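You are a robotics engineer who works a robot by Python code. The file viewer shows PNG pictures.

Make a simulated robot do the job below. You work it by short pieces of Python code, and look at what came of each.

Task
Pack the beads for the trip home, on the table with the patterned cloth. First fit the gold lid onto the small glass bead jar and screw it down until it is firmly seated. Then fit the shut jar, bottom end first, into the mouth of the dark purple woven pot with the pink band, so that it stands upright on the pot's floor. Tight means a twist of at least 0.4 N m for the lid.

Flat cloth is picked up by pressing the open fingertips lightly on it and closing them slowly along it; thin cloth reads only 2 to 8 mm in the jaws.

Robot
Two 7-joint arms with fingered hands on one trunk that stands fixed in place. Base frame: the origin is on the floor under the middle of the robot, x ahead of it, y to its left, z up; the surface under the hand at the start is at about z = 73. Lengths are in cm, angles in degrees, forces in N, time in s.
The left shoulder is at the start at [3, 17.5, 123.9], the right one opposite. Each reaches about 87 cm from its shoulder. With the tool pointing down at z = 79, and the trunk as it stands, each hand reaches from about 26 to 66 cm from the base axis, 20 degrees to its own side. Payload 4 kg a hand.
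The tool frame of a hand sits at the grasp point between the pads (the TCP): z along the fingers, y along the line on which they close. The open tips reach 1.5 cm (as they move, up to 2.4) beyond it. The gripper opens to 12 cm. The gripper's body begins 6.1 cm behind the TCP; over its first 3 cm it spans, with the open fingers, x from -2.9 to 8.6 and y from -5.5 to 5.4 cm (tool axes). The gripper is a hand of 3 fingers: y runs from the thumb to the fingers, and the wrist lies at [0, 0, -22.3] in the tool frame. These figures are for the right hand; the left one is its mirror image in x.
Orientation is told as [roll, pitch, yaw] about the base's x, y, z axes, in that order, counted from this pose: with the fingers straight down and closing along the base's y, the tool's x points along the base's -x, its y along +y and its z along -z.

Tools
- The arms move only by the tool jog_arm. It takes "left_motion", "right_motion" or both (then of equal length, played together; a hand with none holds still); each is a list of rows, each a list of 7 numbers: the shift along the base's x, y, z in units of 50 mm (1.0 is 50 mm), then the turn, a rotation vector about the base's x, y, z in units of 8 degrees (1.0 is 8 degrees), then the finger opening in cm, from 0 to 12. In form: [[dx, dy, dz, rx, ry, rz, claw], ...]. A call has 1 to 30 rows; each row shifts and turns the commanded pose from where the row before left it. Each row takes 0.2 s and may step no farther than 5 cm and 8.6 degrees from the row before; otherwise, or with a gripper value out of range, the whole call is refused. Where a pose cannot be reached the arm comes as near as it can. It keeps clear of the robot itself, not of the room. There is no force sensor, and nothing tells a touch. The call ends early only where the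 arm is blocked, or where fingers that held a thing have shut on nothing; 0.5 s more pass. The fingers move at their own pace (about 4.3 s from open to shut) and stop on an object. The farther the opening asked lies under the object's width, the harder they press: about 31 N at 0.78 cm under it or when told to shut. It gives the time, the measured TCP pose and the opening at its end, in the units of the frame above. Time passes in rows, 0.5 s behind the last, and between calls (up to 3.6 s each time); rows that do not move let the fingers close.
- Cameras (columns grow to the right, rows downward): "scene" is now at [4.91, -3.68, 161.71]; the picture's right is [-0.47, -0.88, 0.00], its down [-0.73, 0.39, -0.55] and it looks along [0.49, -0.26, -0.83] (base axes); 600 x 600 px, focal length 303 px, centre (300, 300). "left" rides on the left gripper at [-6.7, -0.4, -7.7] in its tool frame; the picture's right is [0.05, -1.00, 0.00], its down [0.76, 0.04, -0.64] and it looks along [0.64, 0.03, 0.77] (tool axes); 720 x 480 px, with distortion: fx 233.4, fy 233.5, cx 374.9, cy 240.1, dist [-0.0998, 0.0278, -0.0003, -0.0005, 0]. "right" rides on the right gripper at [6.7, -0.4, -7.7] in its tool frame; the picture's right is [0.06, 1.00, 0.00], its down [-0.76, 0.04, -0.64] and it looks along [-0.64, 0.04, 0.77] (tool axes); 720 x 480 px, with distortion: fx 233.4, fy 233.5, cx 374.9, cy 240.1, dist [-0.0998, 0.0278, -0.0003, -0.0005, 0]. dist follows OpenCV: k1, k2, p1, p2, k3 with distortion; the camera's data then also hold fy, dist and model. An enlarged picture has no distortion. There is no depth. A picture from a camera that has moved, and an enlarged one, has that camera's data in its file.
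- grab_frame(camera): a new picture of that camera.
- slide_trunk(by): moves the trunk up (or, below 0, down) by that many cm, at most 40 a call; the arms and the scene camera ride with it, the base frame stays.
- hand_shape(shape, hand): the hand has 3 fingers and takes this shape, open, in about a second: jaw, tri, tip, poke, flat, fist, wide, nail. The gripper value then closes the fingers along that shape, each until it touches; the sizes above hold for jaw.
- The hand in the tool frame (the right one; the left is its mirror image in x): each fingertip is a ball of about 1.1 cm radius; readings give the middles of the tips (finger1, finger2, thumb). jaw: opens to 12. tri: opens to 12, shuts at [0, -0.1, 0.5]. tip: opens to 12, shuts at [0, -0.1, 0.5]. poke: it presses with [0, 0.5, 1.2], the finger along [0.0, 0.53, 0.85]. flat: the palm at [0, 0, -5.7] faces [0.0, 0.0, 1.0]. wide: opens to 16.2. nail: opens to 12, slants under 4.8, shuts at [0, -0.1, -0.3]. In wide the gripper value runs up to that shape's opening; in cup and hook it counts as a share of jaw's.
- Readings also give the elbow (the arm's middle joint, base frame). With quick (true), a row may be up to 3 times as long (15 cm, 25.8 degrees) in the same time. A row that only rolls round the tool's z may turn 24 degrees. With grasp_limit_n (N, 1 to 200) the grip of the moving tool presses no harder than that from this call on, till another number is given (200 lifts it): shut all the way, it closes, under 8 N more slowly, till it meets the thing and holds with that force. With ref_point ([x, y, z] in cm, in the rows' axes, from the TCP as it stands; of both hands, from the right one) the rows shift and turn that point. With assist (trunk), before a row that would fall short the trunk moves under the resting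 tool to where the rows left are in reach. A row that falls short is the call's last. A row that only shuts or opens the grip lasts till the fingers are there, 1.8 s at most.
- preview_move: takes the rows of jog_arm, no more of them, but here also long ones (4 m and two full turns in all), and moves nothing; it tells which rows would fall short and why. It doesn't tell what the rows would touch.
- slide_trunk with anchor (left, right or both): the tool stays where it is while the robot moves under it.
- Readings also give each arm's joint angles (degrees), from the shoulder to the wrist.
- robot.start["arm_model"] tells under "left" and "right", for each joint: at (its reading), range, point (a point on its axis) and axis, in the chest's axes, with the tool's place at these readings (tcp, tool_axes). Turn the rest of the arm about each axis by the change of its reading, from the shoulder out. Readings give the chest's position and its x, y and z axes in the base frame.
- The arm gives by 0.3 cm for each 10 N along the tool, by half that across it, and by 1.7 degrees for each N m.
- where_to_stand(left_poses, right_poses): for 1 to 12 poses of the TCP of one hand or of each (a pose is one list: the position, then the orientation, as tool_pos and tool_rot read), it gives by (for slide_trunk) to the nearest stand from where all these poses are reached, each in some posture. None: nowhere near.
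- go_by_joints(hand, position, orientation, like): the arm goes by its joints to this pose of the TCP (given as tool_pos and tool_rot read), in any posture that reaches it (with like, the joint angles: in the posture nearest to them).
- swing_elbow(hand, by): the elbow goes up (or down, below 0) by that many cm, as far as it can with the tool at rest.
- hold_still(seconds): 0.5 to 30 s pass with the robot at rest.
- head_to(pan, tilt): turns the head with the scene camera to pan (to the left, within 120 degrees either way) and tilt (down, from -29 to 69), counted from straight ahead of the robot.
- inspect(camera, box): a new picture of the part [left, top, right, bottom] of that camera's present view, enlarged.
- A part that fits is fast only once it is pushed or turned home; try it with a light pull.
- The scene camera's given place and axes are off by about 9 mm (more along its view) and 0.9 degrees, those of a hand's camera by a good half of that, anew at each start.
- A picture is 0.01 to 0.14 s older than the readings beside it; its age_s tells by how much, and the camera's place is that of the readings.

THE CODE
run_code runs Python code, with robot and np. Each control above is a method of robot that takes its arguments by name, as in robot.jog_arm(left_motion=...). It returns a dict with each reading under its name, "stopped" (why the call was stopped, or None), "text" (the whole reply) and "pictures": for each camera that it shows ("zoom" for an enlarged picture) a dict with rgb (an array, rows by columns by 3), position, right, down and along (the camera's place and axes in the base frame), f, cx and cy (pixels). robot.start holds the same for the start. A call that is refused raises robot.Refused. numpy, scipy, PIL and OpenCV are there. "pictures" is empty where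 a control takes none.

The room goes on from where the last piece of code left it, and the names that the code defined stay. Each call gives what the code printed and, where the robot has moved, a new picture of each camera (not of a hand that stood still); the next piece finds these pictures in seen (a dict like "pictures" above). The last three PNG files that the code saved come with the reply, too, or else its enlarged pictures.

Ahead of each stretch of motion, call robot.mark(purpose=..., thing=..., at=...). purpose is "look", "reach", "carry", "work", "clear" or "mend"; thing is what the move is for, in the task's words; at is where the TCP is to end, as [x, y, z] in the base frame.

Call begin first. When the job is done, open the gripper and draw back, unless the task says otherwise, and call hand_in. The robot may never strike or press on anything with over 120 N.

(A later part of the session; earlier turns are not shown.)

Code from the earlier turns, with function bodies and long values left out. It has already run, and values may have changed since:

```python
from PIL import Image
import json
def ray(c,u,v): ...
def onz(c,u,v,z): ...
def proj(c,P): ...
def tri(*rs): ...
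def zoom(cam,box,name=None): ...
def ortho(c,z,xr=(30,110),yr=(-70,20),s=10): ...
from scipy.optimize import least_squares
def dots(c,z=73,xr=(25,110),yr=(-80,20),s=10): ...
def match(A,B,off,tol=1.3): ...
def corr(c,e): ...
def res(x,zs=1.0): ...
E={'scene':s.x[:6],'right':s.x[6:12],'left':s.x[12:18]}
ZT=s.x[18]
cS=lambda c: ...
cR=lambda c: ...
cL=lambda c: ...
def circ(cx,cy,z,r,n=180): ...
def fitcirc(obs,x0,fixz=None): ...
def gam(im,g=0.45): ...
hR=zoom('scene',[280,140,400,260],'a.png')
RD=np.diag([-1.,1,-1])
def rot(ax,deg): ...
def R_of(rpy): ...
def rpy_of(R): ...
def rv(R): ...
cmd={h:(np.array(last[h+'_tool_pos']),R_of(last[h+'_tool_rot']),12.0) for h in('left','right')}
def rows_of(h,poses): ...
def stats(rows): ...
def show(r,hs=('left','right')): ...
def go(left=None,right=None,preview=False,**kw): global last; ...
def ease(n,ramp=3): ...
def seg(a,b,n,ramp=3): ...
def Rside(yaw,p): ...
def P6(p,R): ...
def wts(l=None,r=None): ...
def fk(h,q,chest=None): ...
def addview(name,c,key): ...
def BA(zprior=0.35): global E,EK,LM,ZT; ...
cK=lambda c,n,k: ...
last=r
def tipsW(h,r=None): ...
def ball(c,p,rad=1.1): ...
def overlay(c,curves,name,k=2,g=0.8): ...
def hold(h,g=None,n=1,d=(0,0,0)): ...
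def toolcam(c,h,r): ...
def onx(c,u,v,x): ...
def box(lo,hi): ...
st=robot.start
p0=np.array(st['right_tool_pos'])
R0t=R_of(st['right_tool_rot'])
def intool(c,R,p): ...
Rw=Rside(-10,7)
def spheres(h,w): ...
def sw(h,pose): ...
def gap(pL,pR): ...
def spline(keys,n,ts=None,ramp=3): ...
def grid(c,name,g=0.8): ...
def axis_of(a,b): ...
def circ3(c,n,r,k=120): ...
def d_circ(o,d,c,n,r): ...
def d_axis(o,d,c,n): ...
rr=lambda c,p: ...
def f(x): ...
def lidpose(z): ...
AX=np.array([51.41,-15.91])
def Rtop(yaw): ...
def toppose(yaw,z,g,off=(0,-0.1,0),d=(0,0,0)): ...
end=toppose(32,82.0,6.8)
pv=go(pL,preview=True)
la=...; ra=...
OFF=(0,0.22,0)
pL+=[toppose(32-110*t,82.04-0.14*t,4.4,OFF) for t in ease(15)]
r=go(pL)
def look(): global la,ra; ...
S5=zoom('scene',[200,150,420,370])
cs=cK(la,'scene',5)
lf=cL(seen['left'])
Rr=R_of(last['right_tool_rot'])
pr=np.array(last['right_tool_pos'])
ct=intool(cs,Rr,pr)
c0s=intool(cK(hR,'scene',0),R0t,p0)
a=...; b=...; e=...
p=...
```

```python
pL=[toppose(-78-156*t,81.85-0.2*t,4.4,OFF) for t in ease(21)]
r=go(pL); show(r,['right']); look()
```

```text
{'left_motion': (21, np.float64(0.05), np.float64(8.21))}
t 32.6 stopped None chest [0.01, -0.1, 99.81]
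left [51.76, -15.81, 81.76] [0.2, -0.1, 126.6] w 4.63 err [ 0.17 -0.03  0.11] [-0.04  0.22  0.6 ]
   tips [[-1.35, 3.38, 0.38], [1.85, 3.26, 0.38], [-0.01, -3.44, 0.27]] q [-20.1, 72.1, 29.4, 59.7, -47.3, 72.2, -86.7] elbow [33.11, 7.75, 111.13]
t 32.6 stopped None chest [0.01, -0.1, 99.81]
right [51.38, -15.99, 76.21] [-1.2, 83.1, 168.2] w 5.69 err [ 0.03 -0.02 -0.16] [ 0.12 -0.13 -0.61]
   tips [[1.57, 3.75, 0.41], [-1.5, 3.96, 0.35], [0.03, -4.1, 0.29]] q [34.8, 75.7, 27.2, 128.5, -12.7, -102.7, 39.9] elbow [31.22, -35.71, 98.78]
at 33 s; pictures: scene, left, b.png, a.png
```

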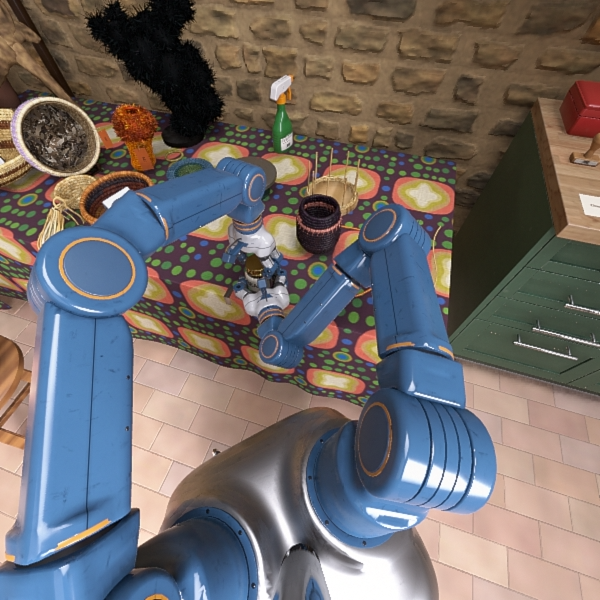

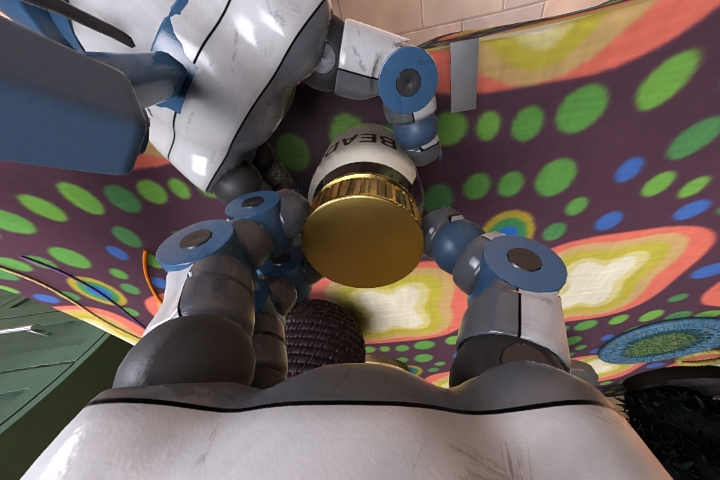

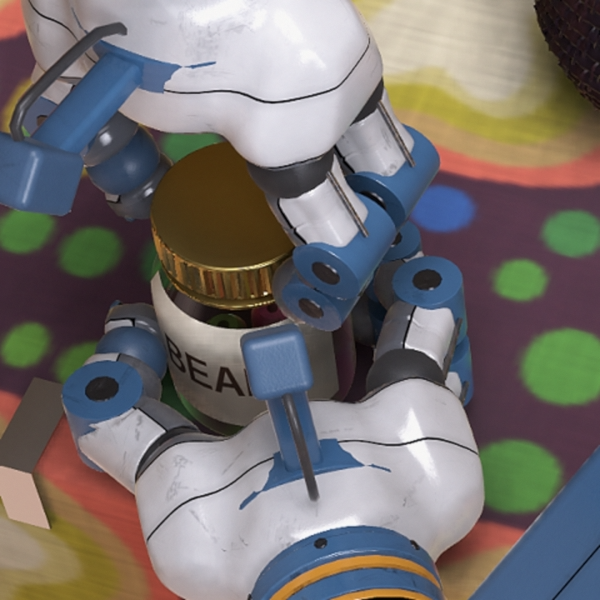

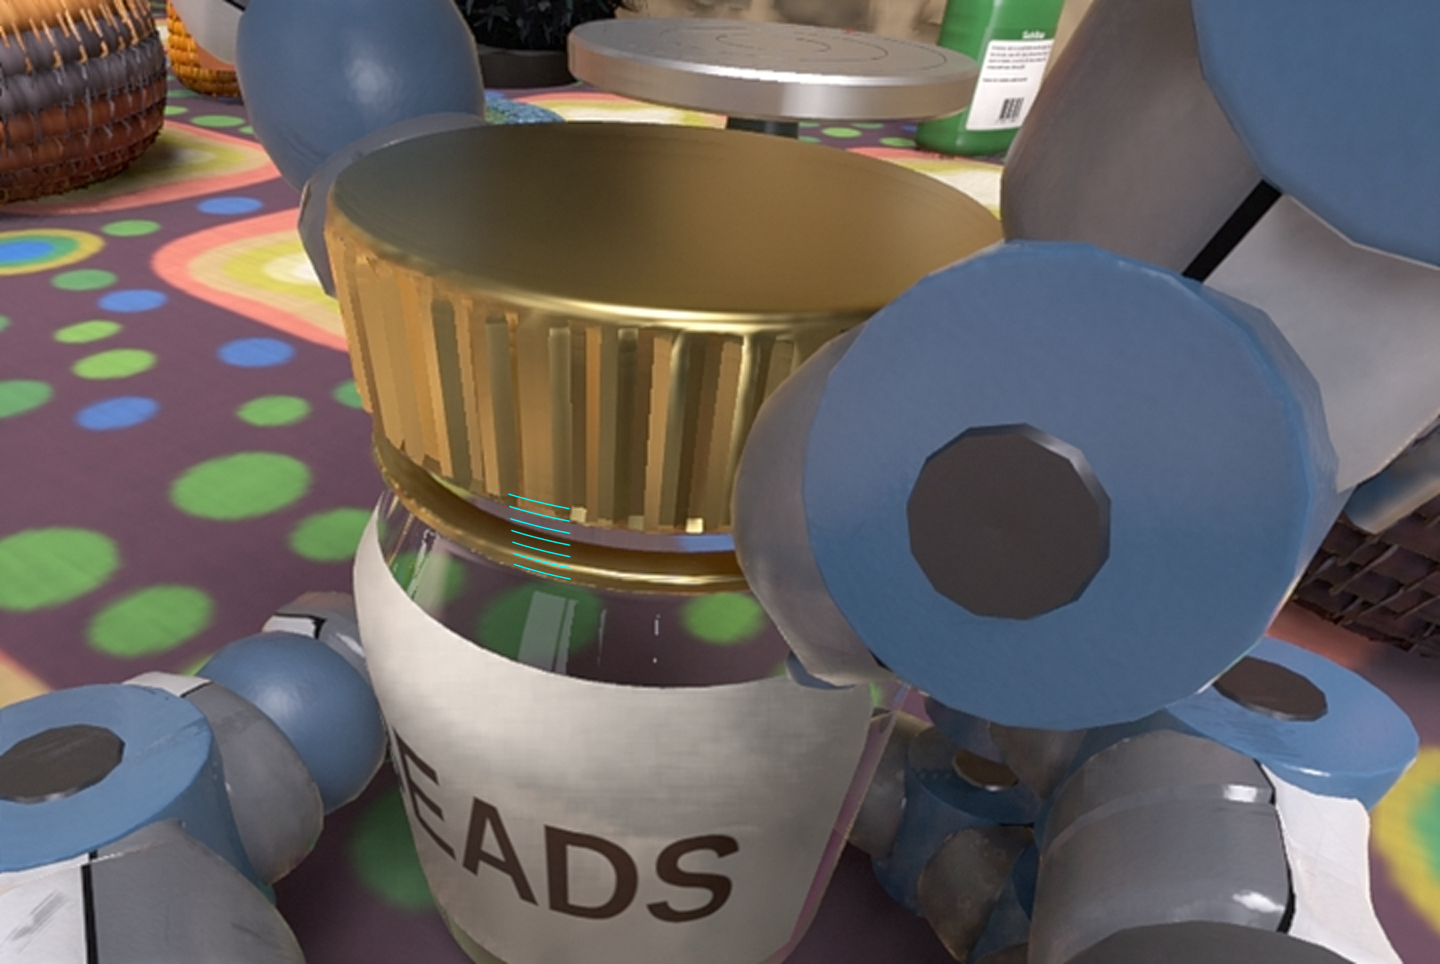

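```python
z0c=cK(zoom('right',[230,0,560,220],'c.png'),'right',4); z1c=cK(ra,'right',4)
def oncyl(c,u,v,r):
    o,d=ray(c,u/2,v/2); a=d[:2]@d[:2]; b=2*d[:2]@(o[:2]-AX); cc=(o[:2]-AX)@(o[:2]-AX)-r*r
    return o+d*(-b-np.sqrt(b*b-4*a*cc))/(2*a)
for c,a,b in((z0c,(700,763),(700,875)),(z1c,(680,516),(680,595)),(z1c,(680,534),(680,591))):
    print(oncyl(c,*a,2.72)[2]-oncyl(c,*b,2.72)[2])
lz2=zoom('left',[280,110,450,223]); grid(lz2,'a.png',0.6)
rz2=zoom('right',[270,130,400,217]); grid(rz2,'b.png',0.7)
print(last['text'])
```

```text
0.8275171555218463
0.6785933995813878
0.49674752414865964
clock: 32.6
left_tool_pos: [51.76, -15.81, 81.76]
left_tool_rot: [0.2, -0.1, 126.6]
left_gripper_width: 4.63
left_shape: jaw
left_fingertips: [[-1.35, 3.38, 0.38], [1.85, 3.26, 0.38], [-0.01, -3.44, 0.27]]
left_joint angles: [-20.1, 72.1, 29.4, 59.7, -47.3, 72.2, -86.7]
left_elbow: [33.11, 7.75, 111.13]
right_tool_pos: [51.38, -15.99, 76.21]
right_tool_rot: [-1.2, 83.1, 168.2]
right_gripper_width: 5.69
right_shape: jaw
right_fingertips: [[1.57, 3.75, 0.41], [-1.5, 3.96, 0.35], [0.03, -4.1, 0.29]]
right_joint angles: [34.8, 75.7, 27.2, 128.5, -12.7, -102.7, 39.9]
right_elbow: [31.22, -35.71, 98.78]
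left joints allow a turn about the tool's z of: [90.0, -300.0]
trunk travel left (down, up): [-6.1, 47.9]
chest position: [0.01, -0.1, 99.81]
chest axes: [[1.0, 0.0, -0.0004], [0.0, 1.0, 0.0001], [0.0004, -0.0001, 1.0]]
head pan, tilt: [-28.3, 56.4]
at 33 s; pictures: c.png, a.png, b.png
```

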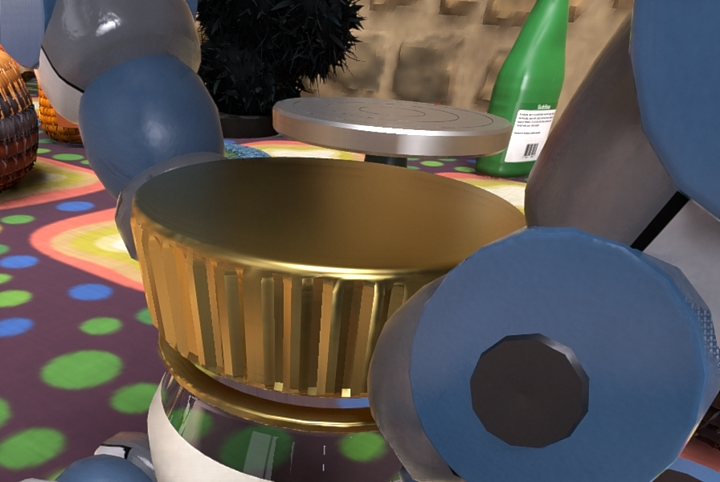

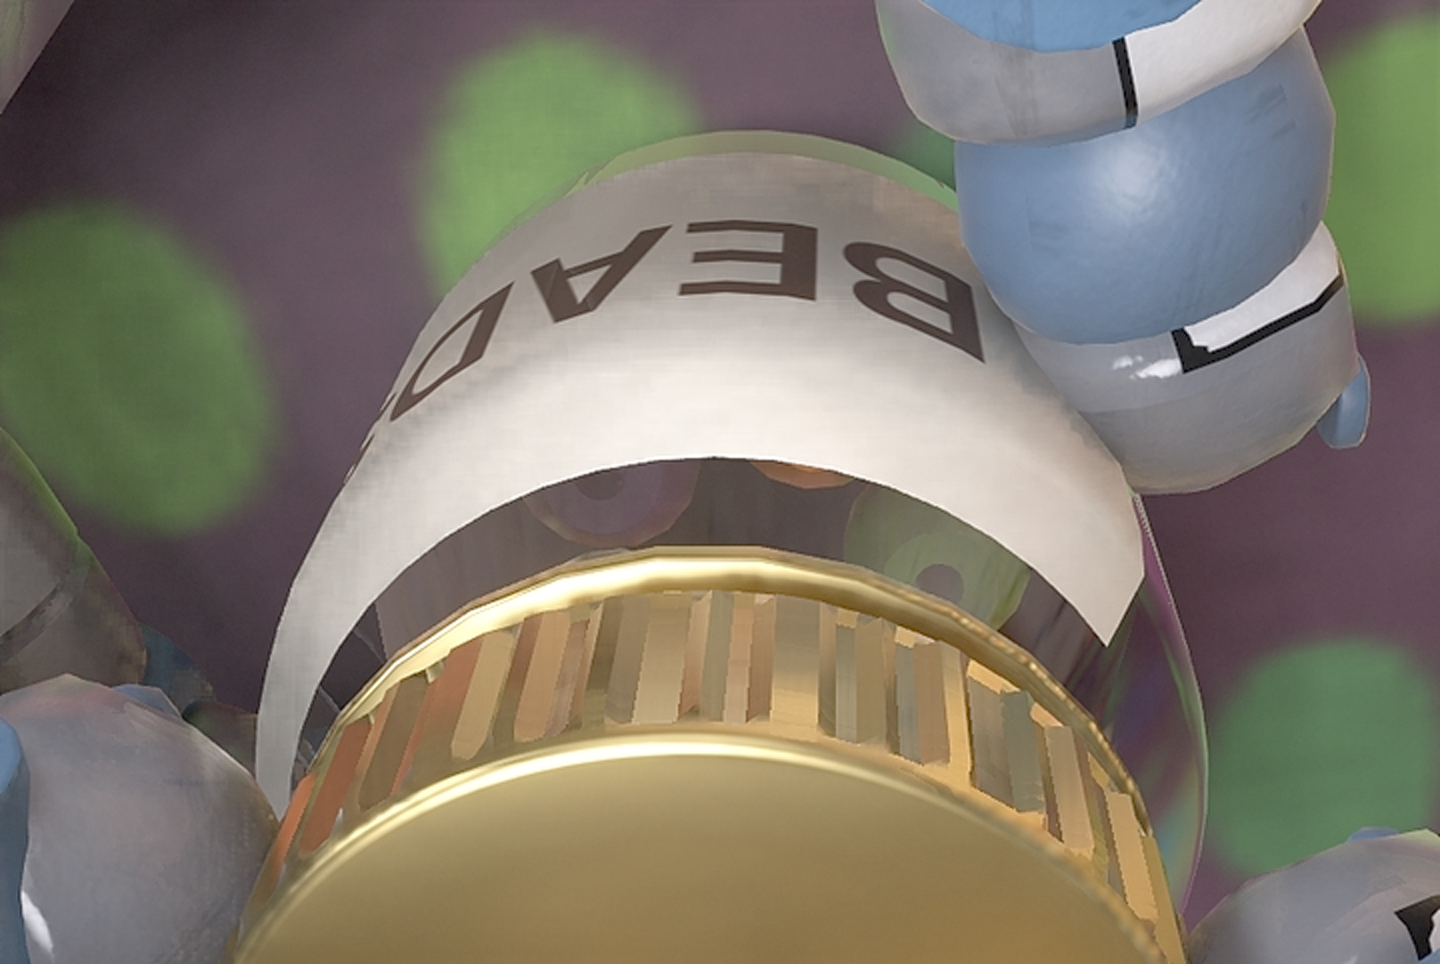

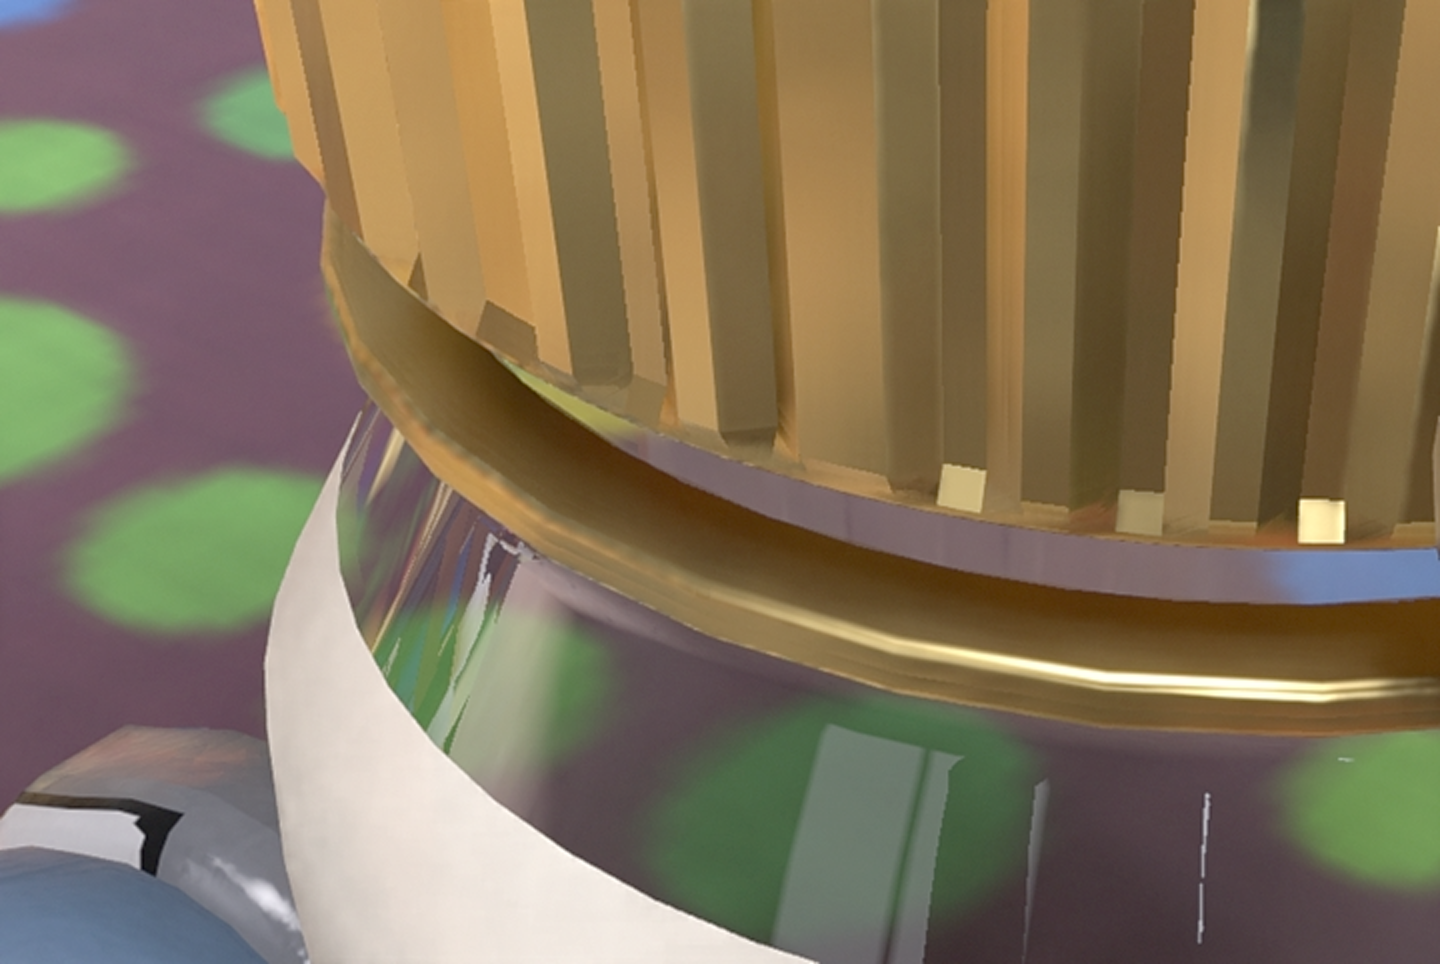

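```python
pL=[toppose(-234-10*t,81.65,4.2,OFF) for t in (0.3,0.6,0.85,1)]
r=go(pL); show(r,['right'])
lz3=zoom('left',[280,110,450,223]); grid(lz3,'a.png',0.6)
rz3=zoom('right',[270,130,400,217]); grid(rz3,'b.png',0.7)
ra3=zoom('right',[230,40,560,300]); grid(ra3,'c.png')
```

```text
{'left_motion': (4, np.float64(0.01), np.float64(3.0))}
t 33.8 stopped None chest [0.01, -0.1, 99.81]
left [51.69, -15.93, 81.75] [0.1, 0.3, 116.5] w 4.5 err [ 0.08 -0.12  0.1 ] [-0.31 -0.04  0.5 ]
   tips [[-1.47, 3.53, 0.51], [1.59, 3.14, 0.4], [-0.01, -3.44, 0.27]] q [-19.5, 72.3, 30.7, 60.1, -48.7, 72.2, -96.1] elbow [33.28, 8.14, 111.23]
t 33.8 stopped None chest [0.01, -0.1, 99.81]
right [51.41, -15.82, 76.29] [-0.5, 83.1, 169.0] w 5.71 err [ 0.06  0.15 -0.08] [ 0.04 -0.11 -0.5 ]
   tips [[1.65, 3.61, 0.37], [-1.54, 3.83, 0.37], [-0.02, -4.03, 0.43]] q [34.7, 75.8, 27.1, 128.6, -12.7, -102.9, 39.8] elbow [31.29, -35.77, 98.63]
at 34 s; pictures: scene, left, a.png, b.png, c.png
```

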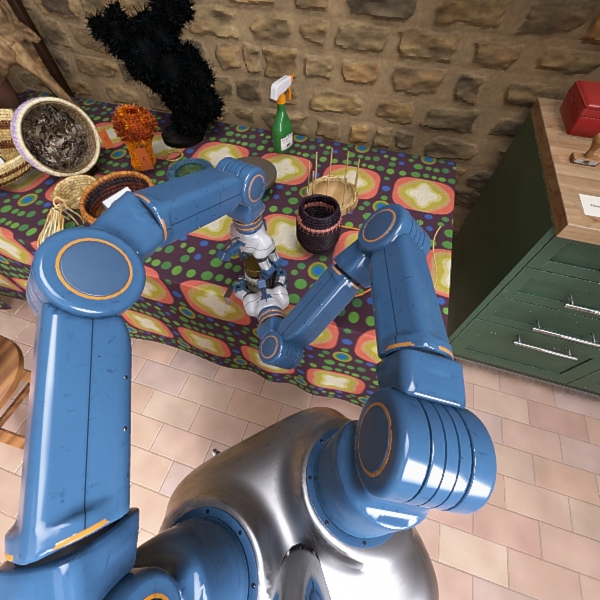

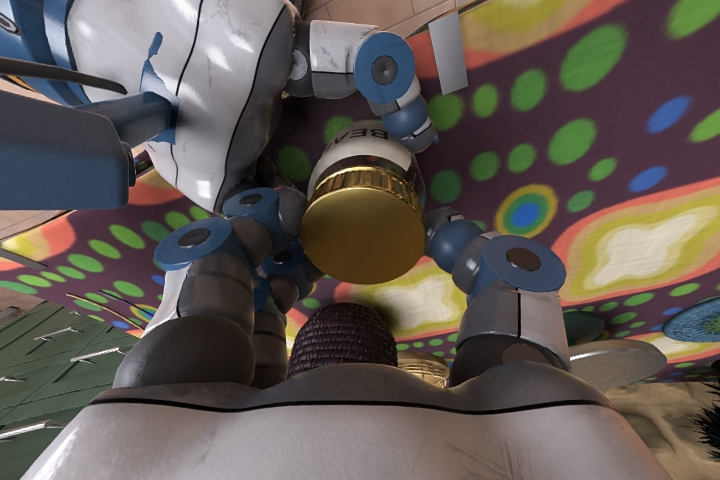

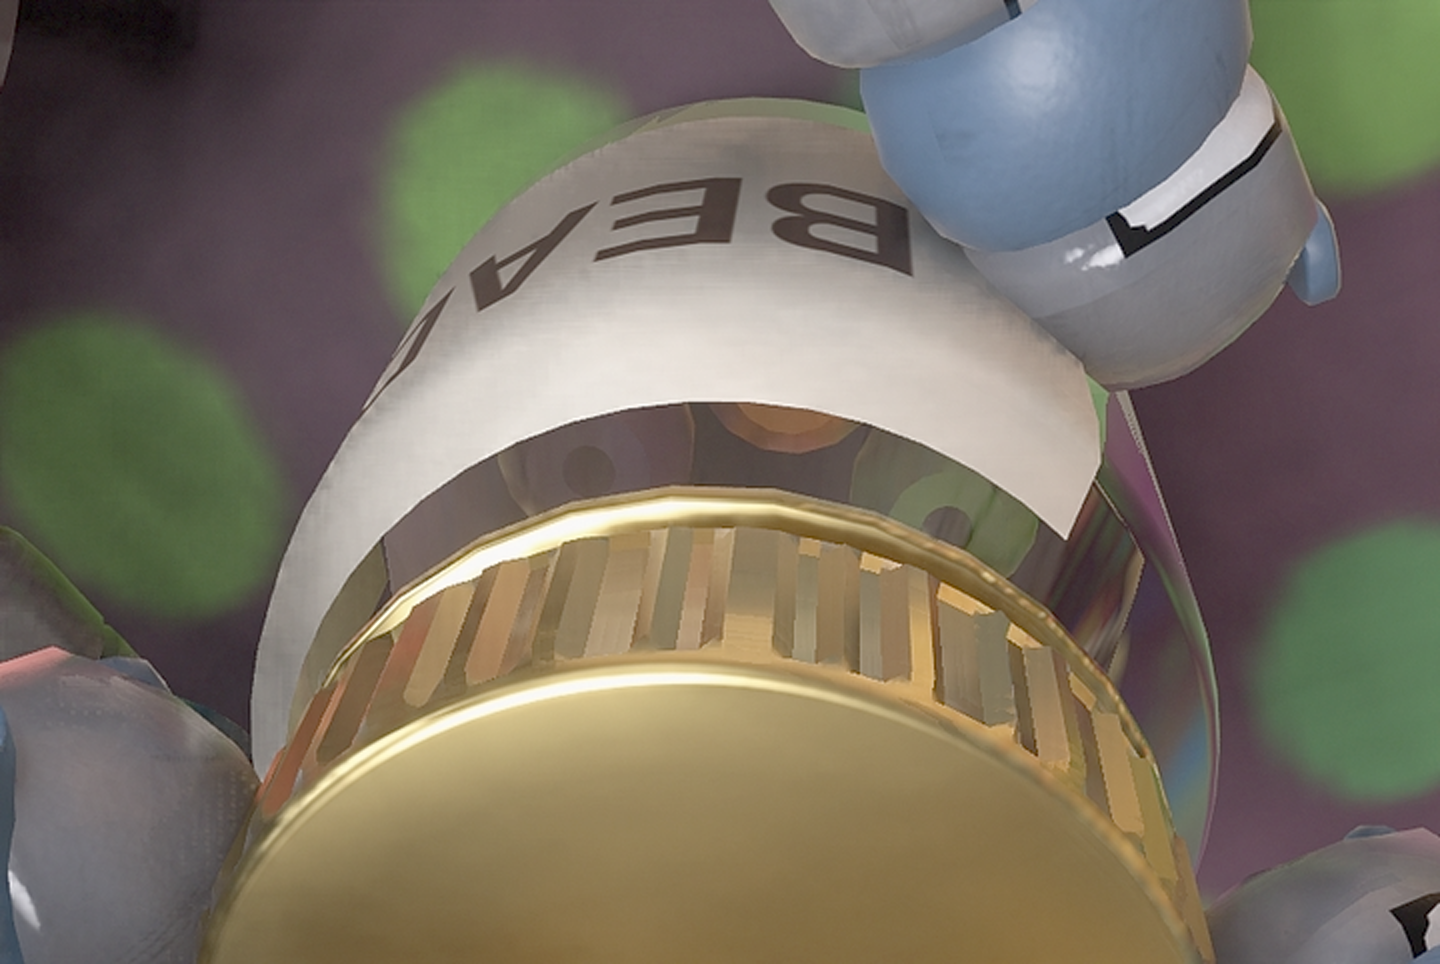

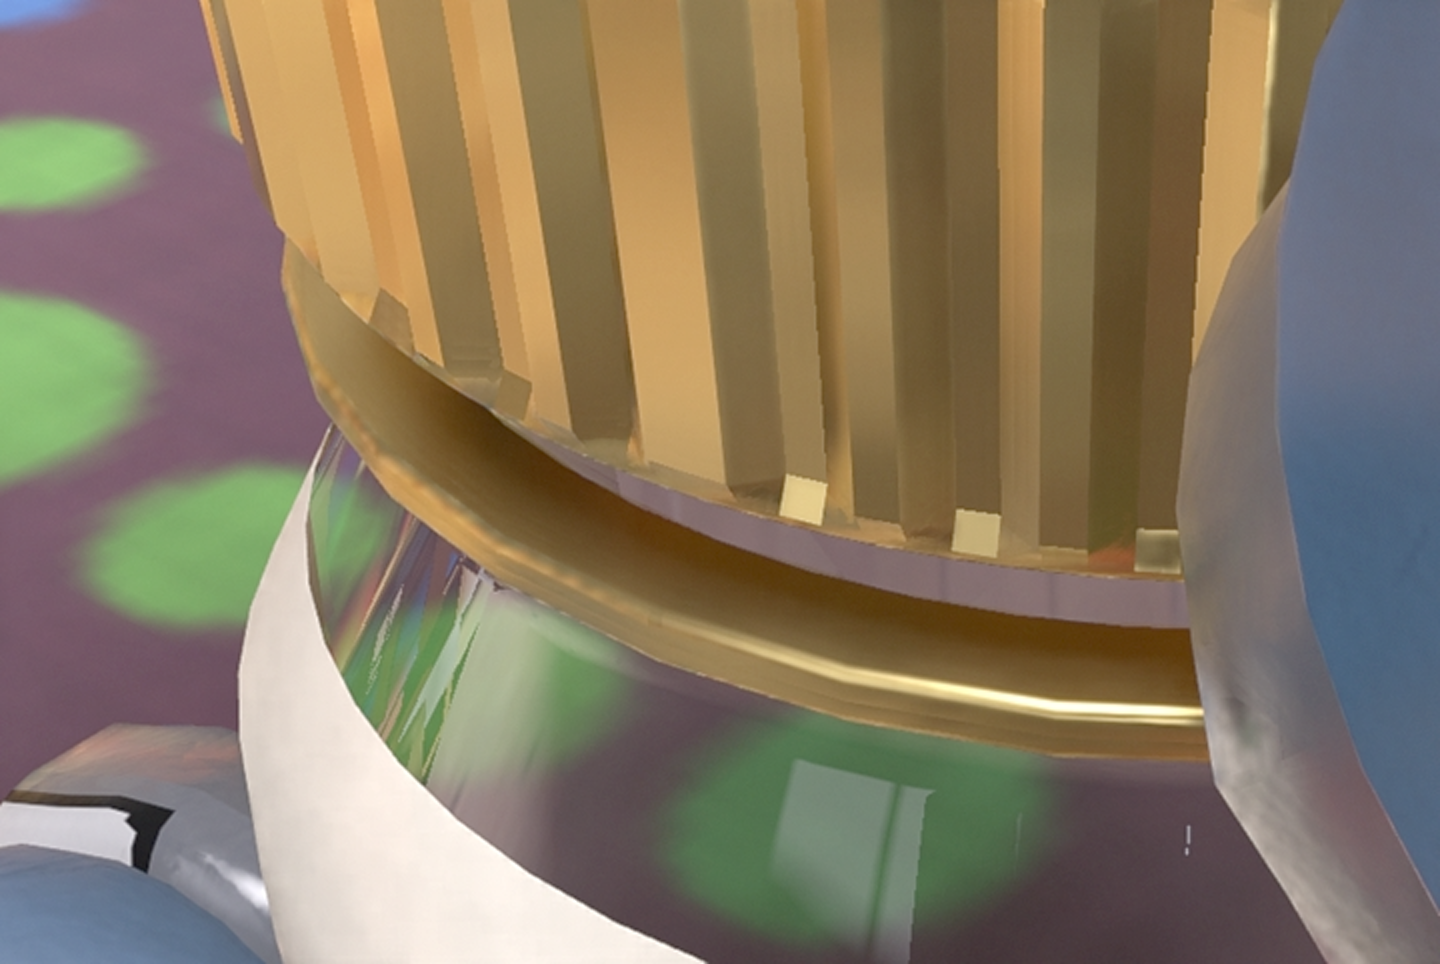

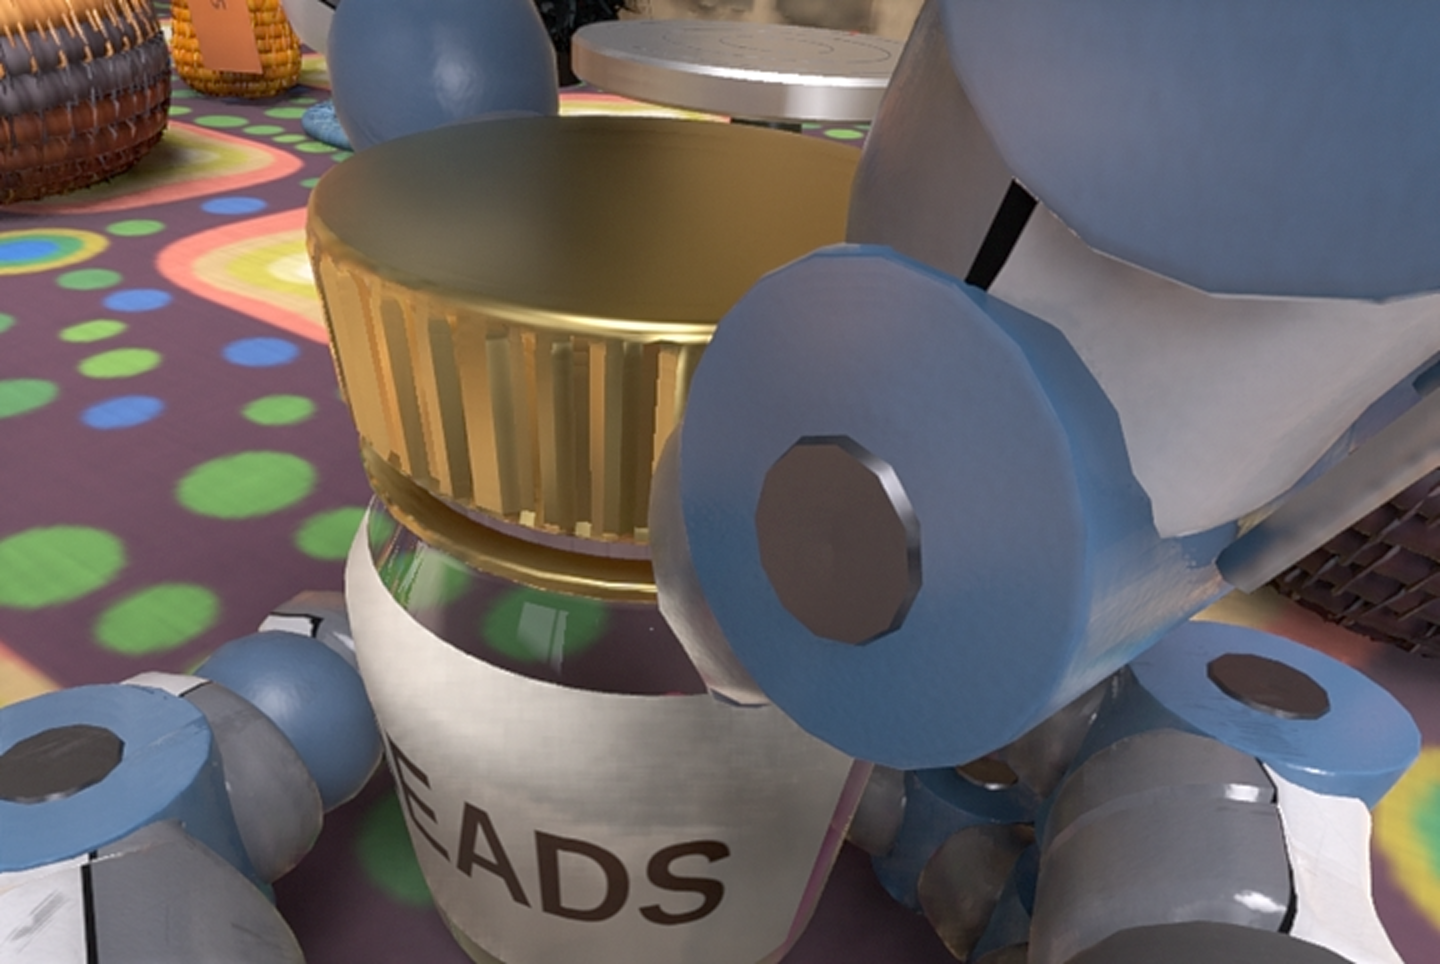

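```python
import os
fs=sorted(f for f in os.listdir('.') if 'zoom' not in f); print(fs)
```

```text
['.link', '.mark', '.new', '.shown', 'a.png', 'b.png', 'c.png', 'now.json', 'pics', 'printed.txt']
at 34 s; pictures: none, as the robot has not moved
```

```python
fs=sorted(os.listdir('pics')); print(fs[-45:])
print(Image.open('pics/'+[f for f in fs if 'left' in f][-1]).info)
```

```text
['087_right.png', '087_scene.json', '087_scene.png', '089_zoom.json', '089_zoom.png', '090_zoom.json', '090_zoom.png', '091_left.json', '091_left.png', '092_left.json', '092_left.png', '092_right.json', '092_right.png', '092_scene.json', '092_scene.png', '093_zoom.json', '093_zoom.png', '095_zoom.json', '095_zoom.png', '096_zoom.json', '096_zoom.png', '097_left.json', '097_left.png', '097_right.json', '097_right.png', '097_scene.json', '097_scene.png', '098_zoom.json', '098_zoom.png', '099_zoom.json', '099_zoom.png', '100_zoom.json', '100_zoom.png', '102_zoom.json', '102_zoom.png', '103_zoom.json', '103_zoom.png', '104_zoom.json', '104_zoom.png', '105_left.json', '105_left.png', '105_right.json', '105_right.png', '105_scene.json', '105_scene.png']
{}
at 34 s; pictures: none, as the robot has not moved
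```

```python
print([f for f in fs if f.endswith('left.png')]); print(open('pics/105_left.json').read())
def load(nm):
    j=json.load(open(f'pics/{nm}.json')); c={k:(np.array(v) if isinstance(v,list) else v) for k,v in j.items()}; c['rgb']=np.array(Image.open(f'pics/{nm}.png').convert('RGB')); return c
print(load('105_left').keys())
```

```text
['000_left.png', '001_left.png', '022_left.png', '035_left.png', '038_left.png', '040_left.png', '048_left.png', '056_left.png', '064_left.png', '070_left.png', '073_left.png', '082_left.png', '087_left.png', '091_left.png', '092_left.png', '097_left.png', '105_left.png']
{"position": [48.87, -9.73, 89.42], "right": [0.9176, 0.3975, -0.0017], "down": [0.3043, -0.6998, 0.6464], "along": [0.2557, -0.5936, -0.763], "f": 233.4, "cx": 374.9, "cy": 240.1, "fy": 233.5, "dist": [-0.0998, 0.0278, -0.0003, -0.0005, 0], "model": "radial", "age_s": 0.037}
dict_keys(['position', 'right', 'down', 'along', 'f', 'cx', 'cy', 'fy', 'dist', 'model', 'age_s', 'rgb'])
at 34 s; pictures: none, as the robot has not moved
```

```python
def Mof(c):
    U,_,Vt=np.linalg.svd(np.stack([c['right'],c['down'],c['along']],1)); return U@Vt
HE={h:(R_of(st[h+'_tool_rot']).T@Mof(st['pictures'][h]),R_of(st[h+'_tool_rot']).T@(st['pictures'][h]['position']-np.array(st[h+'_tool_pos']))) for h in('left','right')}
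def locate(c,h):
    d=[a for a in dots(corr(c,E[h]),ZT,xr=(25,110),yr=(-80,25)) if a[1][0]-1.04*a[1][1]>60.5]
    pr=[(a[2],LM[np.argmin(np.linalg.norm(LM-a[1][:2],axis=1))]) for a in d if np.linalg.norm(LM-a[1][:2],axis=1).min()<0.8]
    U=np.array([p[0] for p in pr]); P=np.array([[*p[1],ZT] for p in pr])
    s=least_squares(lambda x:np.r_[(proj(corr(corr(c,x),E[h]),P)-U).ravel()/0.25,x/[.1,.1,.1,.2,.2,.2]],np.zeros(6),loss='soft_l1')
    c2=corr(c,s.x); R=Mof(c2)@HE[h][0].T; p=c2['position']-R@HE[h][1]
    return p,R,len(pr),np.std(s.fun[:-6])*0.25
for nm,yaw in(('087',32),('092',-78),('097',-234),('105',-244)):
    p,R,n,e=locate(load(nm+'_left'),'left'); print(nm,'L',p,rv(R@Rtop(yaw).T),n,round(e,2))
    p,R,n,e=locate(load(nm+'_right'),'right'); print(nm,'R',p,rv(R@Rw.T),n,round(e,2))
```

```text
087 L [ 51.42 -15.75  81.88] [ 0.02 -0.07 -0.17] 16 0.15
087 R [ 51.32 -15.89  76.29] [ 0.27 -0.32  0.05] 4 0.14
092 L [ 51.2  -16.08  81.82] [ 0.02 -0.02 -0.27] 23 0.33
092 R [ 51.28 -15.83  76.29] [-0.01 -0.11 -0.1 ] 20 0.15
097 L [ 51.5  -15.56  81.66] [-0.03  0.24  0.69] 34 0.3
097 R [ 51.33 -15.95  76.27] [ 0.26 -0.17 -0.71] 20 0.11
105 L [ 51.55 -15.65  81.68] [-0.32  0.03  0.53] 24 0.32
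105 R [ 51.29 -15.85  76.29] [ 0.17 -0.19 -0.61] 19 0.28
at 34 s; pictures: none, as the robot has not moved
```

```python
import time
def sim2d(cases,prof,T=3.0,dt=1.5e-4):
    # own plane model, cm and s, unit mass. case: release tilt, mu, righting time, overshoot, offset toward the low wall
    C=np.array(cases,float); N=len(C); a0=np.radians(C[:,0]); mu=C[:,1][:,None]; Tr=C[:,2]; ov=np.radians(C[:,3]); off=C[:,4]
    poly=np.array([(-r,h) for r,h in prof[::-1]]+list(prof)); A=poly[:-1]; B=poly[1:]; Lg=np.linalg.norm(B-A,axis=1); Tn=(B-A)/Lg[:,None]; Nn=np.stack([-Tn[:,1],Tn[:,0]],1)
    hc=4.0; I=0.4*3.05**2+9.3**2/10
    pts=np.array([(s*r,z-hc) for s in(-1,1) for r,z in((3.05,0),(3.05,6.0),(2.72,7.3),(2.72,8.3),(2.72,9.3))])
    k=6e4; cd=260; piv=np.array([0,6.5])
    def ang(t):
        u=np.clip((t-0.6)/Tr,0,1); s=u*u*(3-2*u); u2=np.clip((t-0.6-Tr)/0.6,0,1); s2=u2*u2*(3-2*u2)
        return a0*(1-s)-ov*s*(1-s2)
    def R2(a,v): 
        c,s=np.cos(a),np.sin(a)
        if v.ndim==3: c=c[:,None]; s=s[:,None]
        return np.stack([c*v[...,0]-s*v[...,1],s*v[...,0]+c*v[...,1]],-1)
    x=R2(a0,np.stack([-off,np.full(N,5.35+hc)],1)-piv); th=a0.copy(); v=np.zeros((N,2)); w=np.zeros(N); st_=np.zeros((N,len(pts))); vmax=np.zeros(N); P0=np.broadcast_to(pts,(N,)+pts.shape)
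    a=ang(0)
    for i in range(int(T/dt)):
        an=ang((i+1)*dt); aw=(an-a)/dt; a=an
        r=R2(th,P0); p=x[:,None]+r; q=R2(-a,p)+piv
        D=q[:,:,None]-A; u=np.clip((D*Tn).sum(-1),0,Lg); dist=((D-u[...,None]*Tn)**2).sum(-1); j=dist.argmin(-1)
        n=Nn[j]; pen=-((q-A[j])*n).sum(-1); on=(pen>0)&(np.take_along_axis(dist,j[...,None],-1)[...,0]<0.2)
        n=R2(a,n); t=np.stack([n[...,1],-n[...,0]],-1)
        vr=v[:,None]+np.stack([-r[...,1],r[...,0]],-1)*w[:,None,None]-np.stack([-p[...,1],p[...,0]],-1)*aw[:,None,None]
        fn=np.maximum(0,k*pen-cd*(vr*n).sum(-1))*on; vt=(vr*t).sum(-1)
        st_=np.clip(st_+vt*dt,-mu*fn/k,mu*fn/k); ft=np.clip(-k*st_-cd*vt,-mu*fn,mu*fn)
        F=fn[...,None]*n+ft[...,None]*t
        v+=(F.sum(1)+[0,-981])*dt; w+=(r[...,0]*F[...,1]-r[...,1]*F[...,0]).sum(1)/I*dt; x+=v*dt; th+=w*dt
        vmax=np.maximum(vmax,np.linalg.norm(v,axis=1))
    return np.degrees(th),x[:,0],x[:,1]+6.5-hc,vmax
prof=[(3.5,0),(4.15,0.9),(4.8,2.2),(5.25,4.0),(5.25,8.5),(4.7,11.0),(4.1,12.5),(4.1,13.1)]
cases=[(a,mu,Tr,0,0.8 if a else 0) for a in(0,25,35,45,60,80) for Tr in (1.2,) for mu in(0.3,0.5,0.7,0.9)]
t0=time.time(); out=sim2d(cases,prof,T=2.4)
for c,*o in zip(cases,*out): print(c,np.round(o,1))
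print(time.time()-t0)
```

```text
(0, 0.3, 1.2, 0, 0) [  0.    0.   -0.  102.4]
(0, 0.5, 1.2, 0, 0) [  0.    0.   -0.  102.4]
(0, 0.7, 1.2, 0, 0) [  0.    0.   -0.  102.4]
(0, 0.9, 1.2, 0, 0) [  0.    0.   -0.  102.4]
(25, 0.3, 1.2, 0, 0.8) [-0.  -0.5 -0.  65.7]
(25, 0.5, 1.2, 0, 0.8) [-11.2  -0.5   0.5  64.5]
(25, 0.7, 1.2, 0, 0.8) [-23.8  -0.5   0.9  63.5]
(25, 0.9, 1.2, 0, 0.8) [-26.1  -0.4   0.9  62.5]
(35, 0.3, 1.2, 0, 0.8) [ 0.  -0.4 -0.  56.3]
(35, 0.5, 1.2, 0, 0.8) [-19.5  -0.5   0.8  54.6]
(35, 0.7, 1.2, 0, 0.8) [-39.9  -0.2   1.   52.9]
(35, 0.9, 1.2, 0, 0.8) [-39.5  -0.2   1.   51.3]
(45, 0.3, 1.2, 0, 0.8) [ 0.  -0.3 -0.  47. ]
(45, 0.5, 1.2, 0, 0.8) [-0.  -0.5 -0.  44.6]
(45, 0.7, 1.2, 0, 0.8) [-36.4  -0.3   1.   43.1]
(45, 0.9, 1.2, 0, 0.8) [-41.2  -0.3   1.   41.9]
(60, 0.3, 1.2, 0, 0.8) [-0.  -0.3 -0.  37.1]
(60, 0.5, 1.2, 0, 0.8) [ 0.  -0.5 -0.  36.2]
(60, 0.7, 1.2, 0, 0.8) [-41.1  -0.3   1.   47.6]
(60, 0.9, 1.2, 0, 0.8) [-40.6  -0.3   1.   43.7]
(80, 0.3, 1.2, 0, 0.8) [-0.  -0.3 -0.  34. ]
(80, 0.5, 1.2, 0, 0.8) [-0.  -0.5 -0.  34. ]
(80, 0.7, 1.2, 0, 0.8) [-20.1  -0.5   0.8  34. ]
(80, 0.9, 1.2, 0, 0.8) [-39.1  -0.2   1.   46.8]
8.097976922988892
at 34 s; pictures: none, as the robot has not moved
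```

```python
pL=[toppose(-244,81.7,6.3,OFF)]+[toppose(-244+54*t,81.7+0.2*t,6.3,OFF) for t in ease(8,2)]
r=go(pL); show(r,['right'])
for h,Rc in(('left',cmd['left'][1]),('right',Rw)):
    p,R,n,e=locate(robot.grab_frame(camera=h)['pictures'][h],h); print(h,p,rv(R@Rc.T),n,round(e,2))
la=zoom('left',[230,150,520,343]); overlay(cL(la),[circ(*AX,82.1,2.70)],'b.png',g=0.6)
ra=zoom('right',[230,40,560,300]); overlay(cK(ra,'right',4),[circ(*AX,82.05,2.70),circ(51.43,-15.92,80.21,2.74)],'a.png')
rz4=zoom('right',[290,120,470,300]); grid(rz4,'c.png',0.7)
```

```text
{'left_motion': (9, np.float64(0.05), np.float64(7.71))}
t 36.7 stopped None chest [0.01, -0.02, 99.84]
left [51.62, -15.62, 82.01] [-0.1, -0.2, 169.9] w 6.25 err [0.17 0.07 0.11] [ 0.13  0.18 -0.1 ]
   tips [[-1.49, 4.2, 0.52], [1.5, 4.19, 0.5], [0.0, -4.24, 0.34]] q [-22.8, 70.4, 23.4, 60.3, -41.5, 70.0, -45.6] elbow [32.73, 7.28, 112.06]
t 36.7 stopped None chest [0.01, -0.02, 99.84]
right [51.46, -15.83, 76.27] [-0.4, 83.1, 169.8] w 5.65 err [ 0.11  0.14 -0.1 ] [ 0.03 -0.11  0.2 ]
   tips [[1.56, 3.79, 0.34], [-1.52, 3.94, 0.34], [0.07, -4.07, 0.32]] q [34.8, 75.4, 26.9, 128.7, -13.1, -102.2, 39.9] elbow [31.1, -35.84, 98.66]
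left [ 51.31 -15.61  81.84] [-0.11  0.1  -0.29] 25 0.23
right [ 51.33 -15.86  76.27] [ 0.13 -0.16 -0.01] 15 0.16
at 37 s; pictures: scene, left, b.png, a.png, c.png
```

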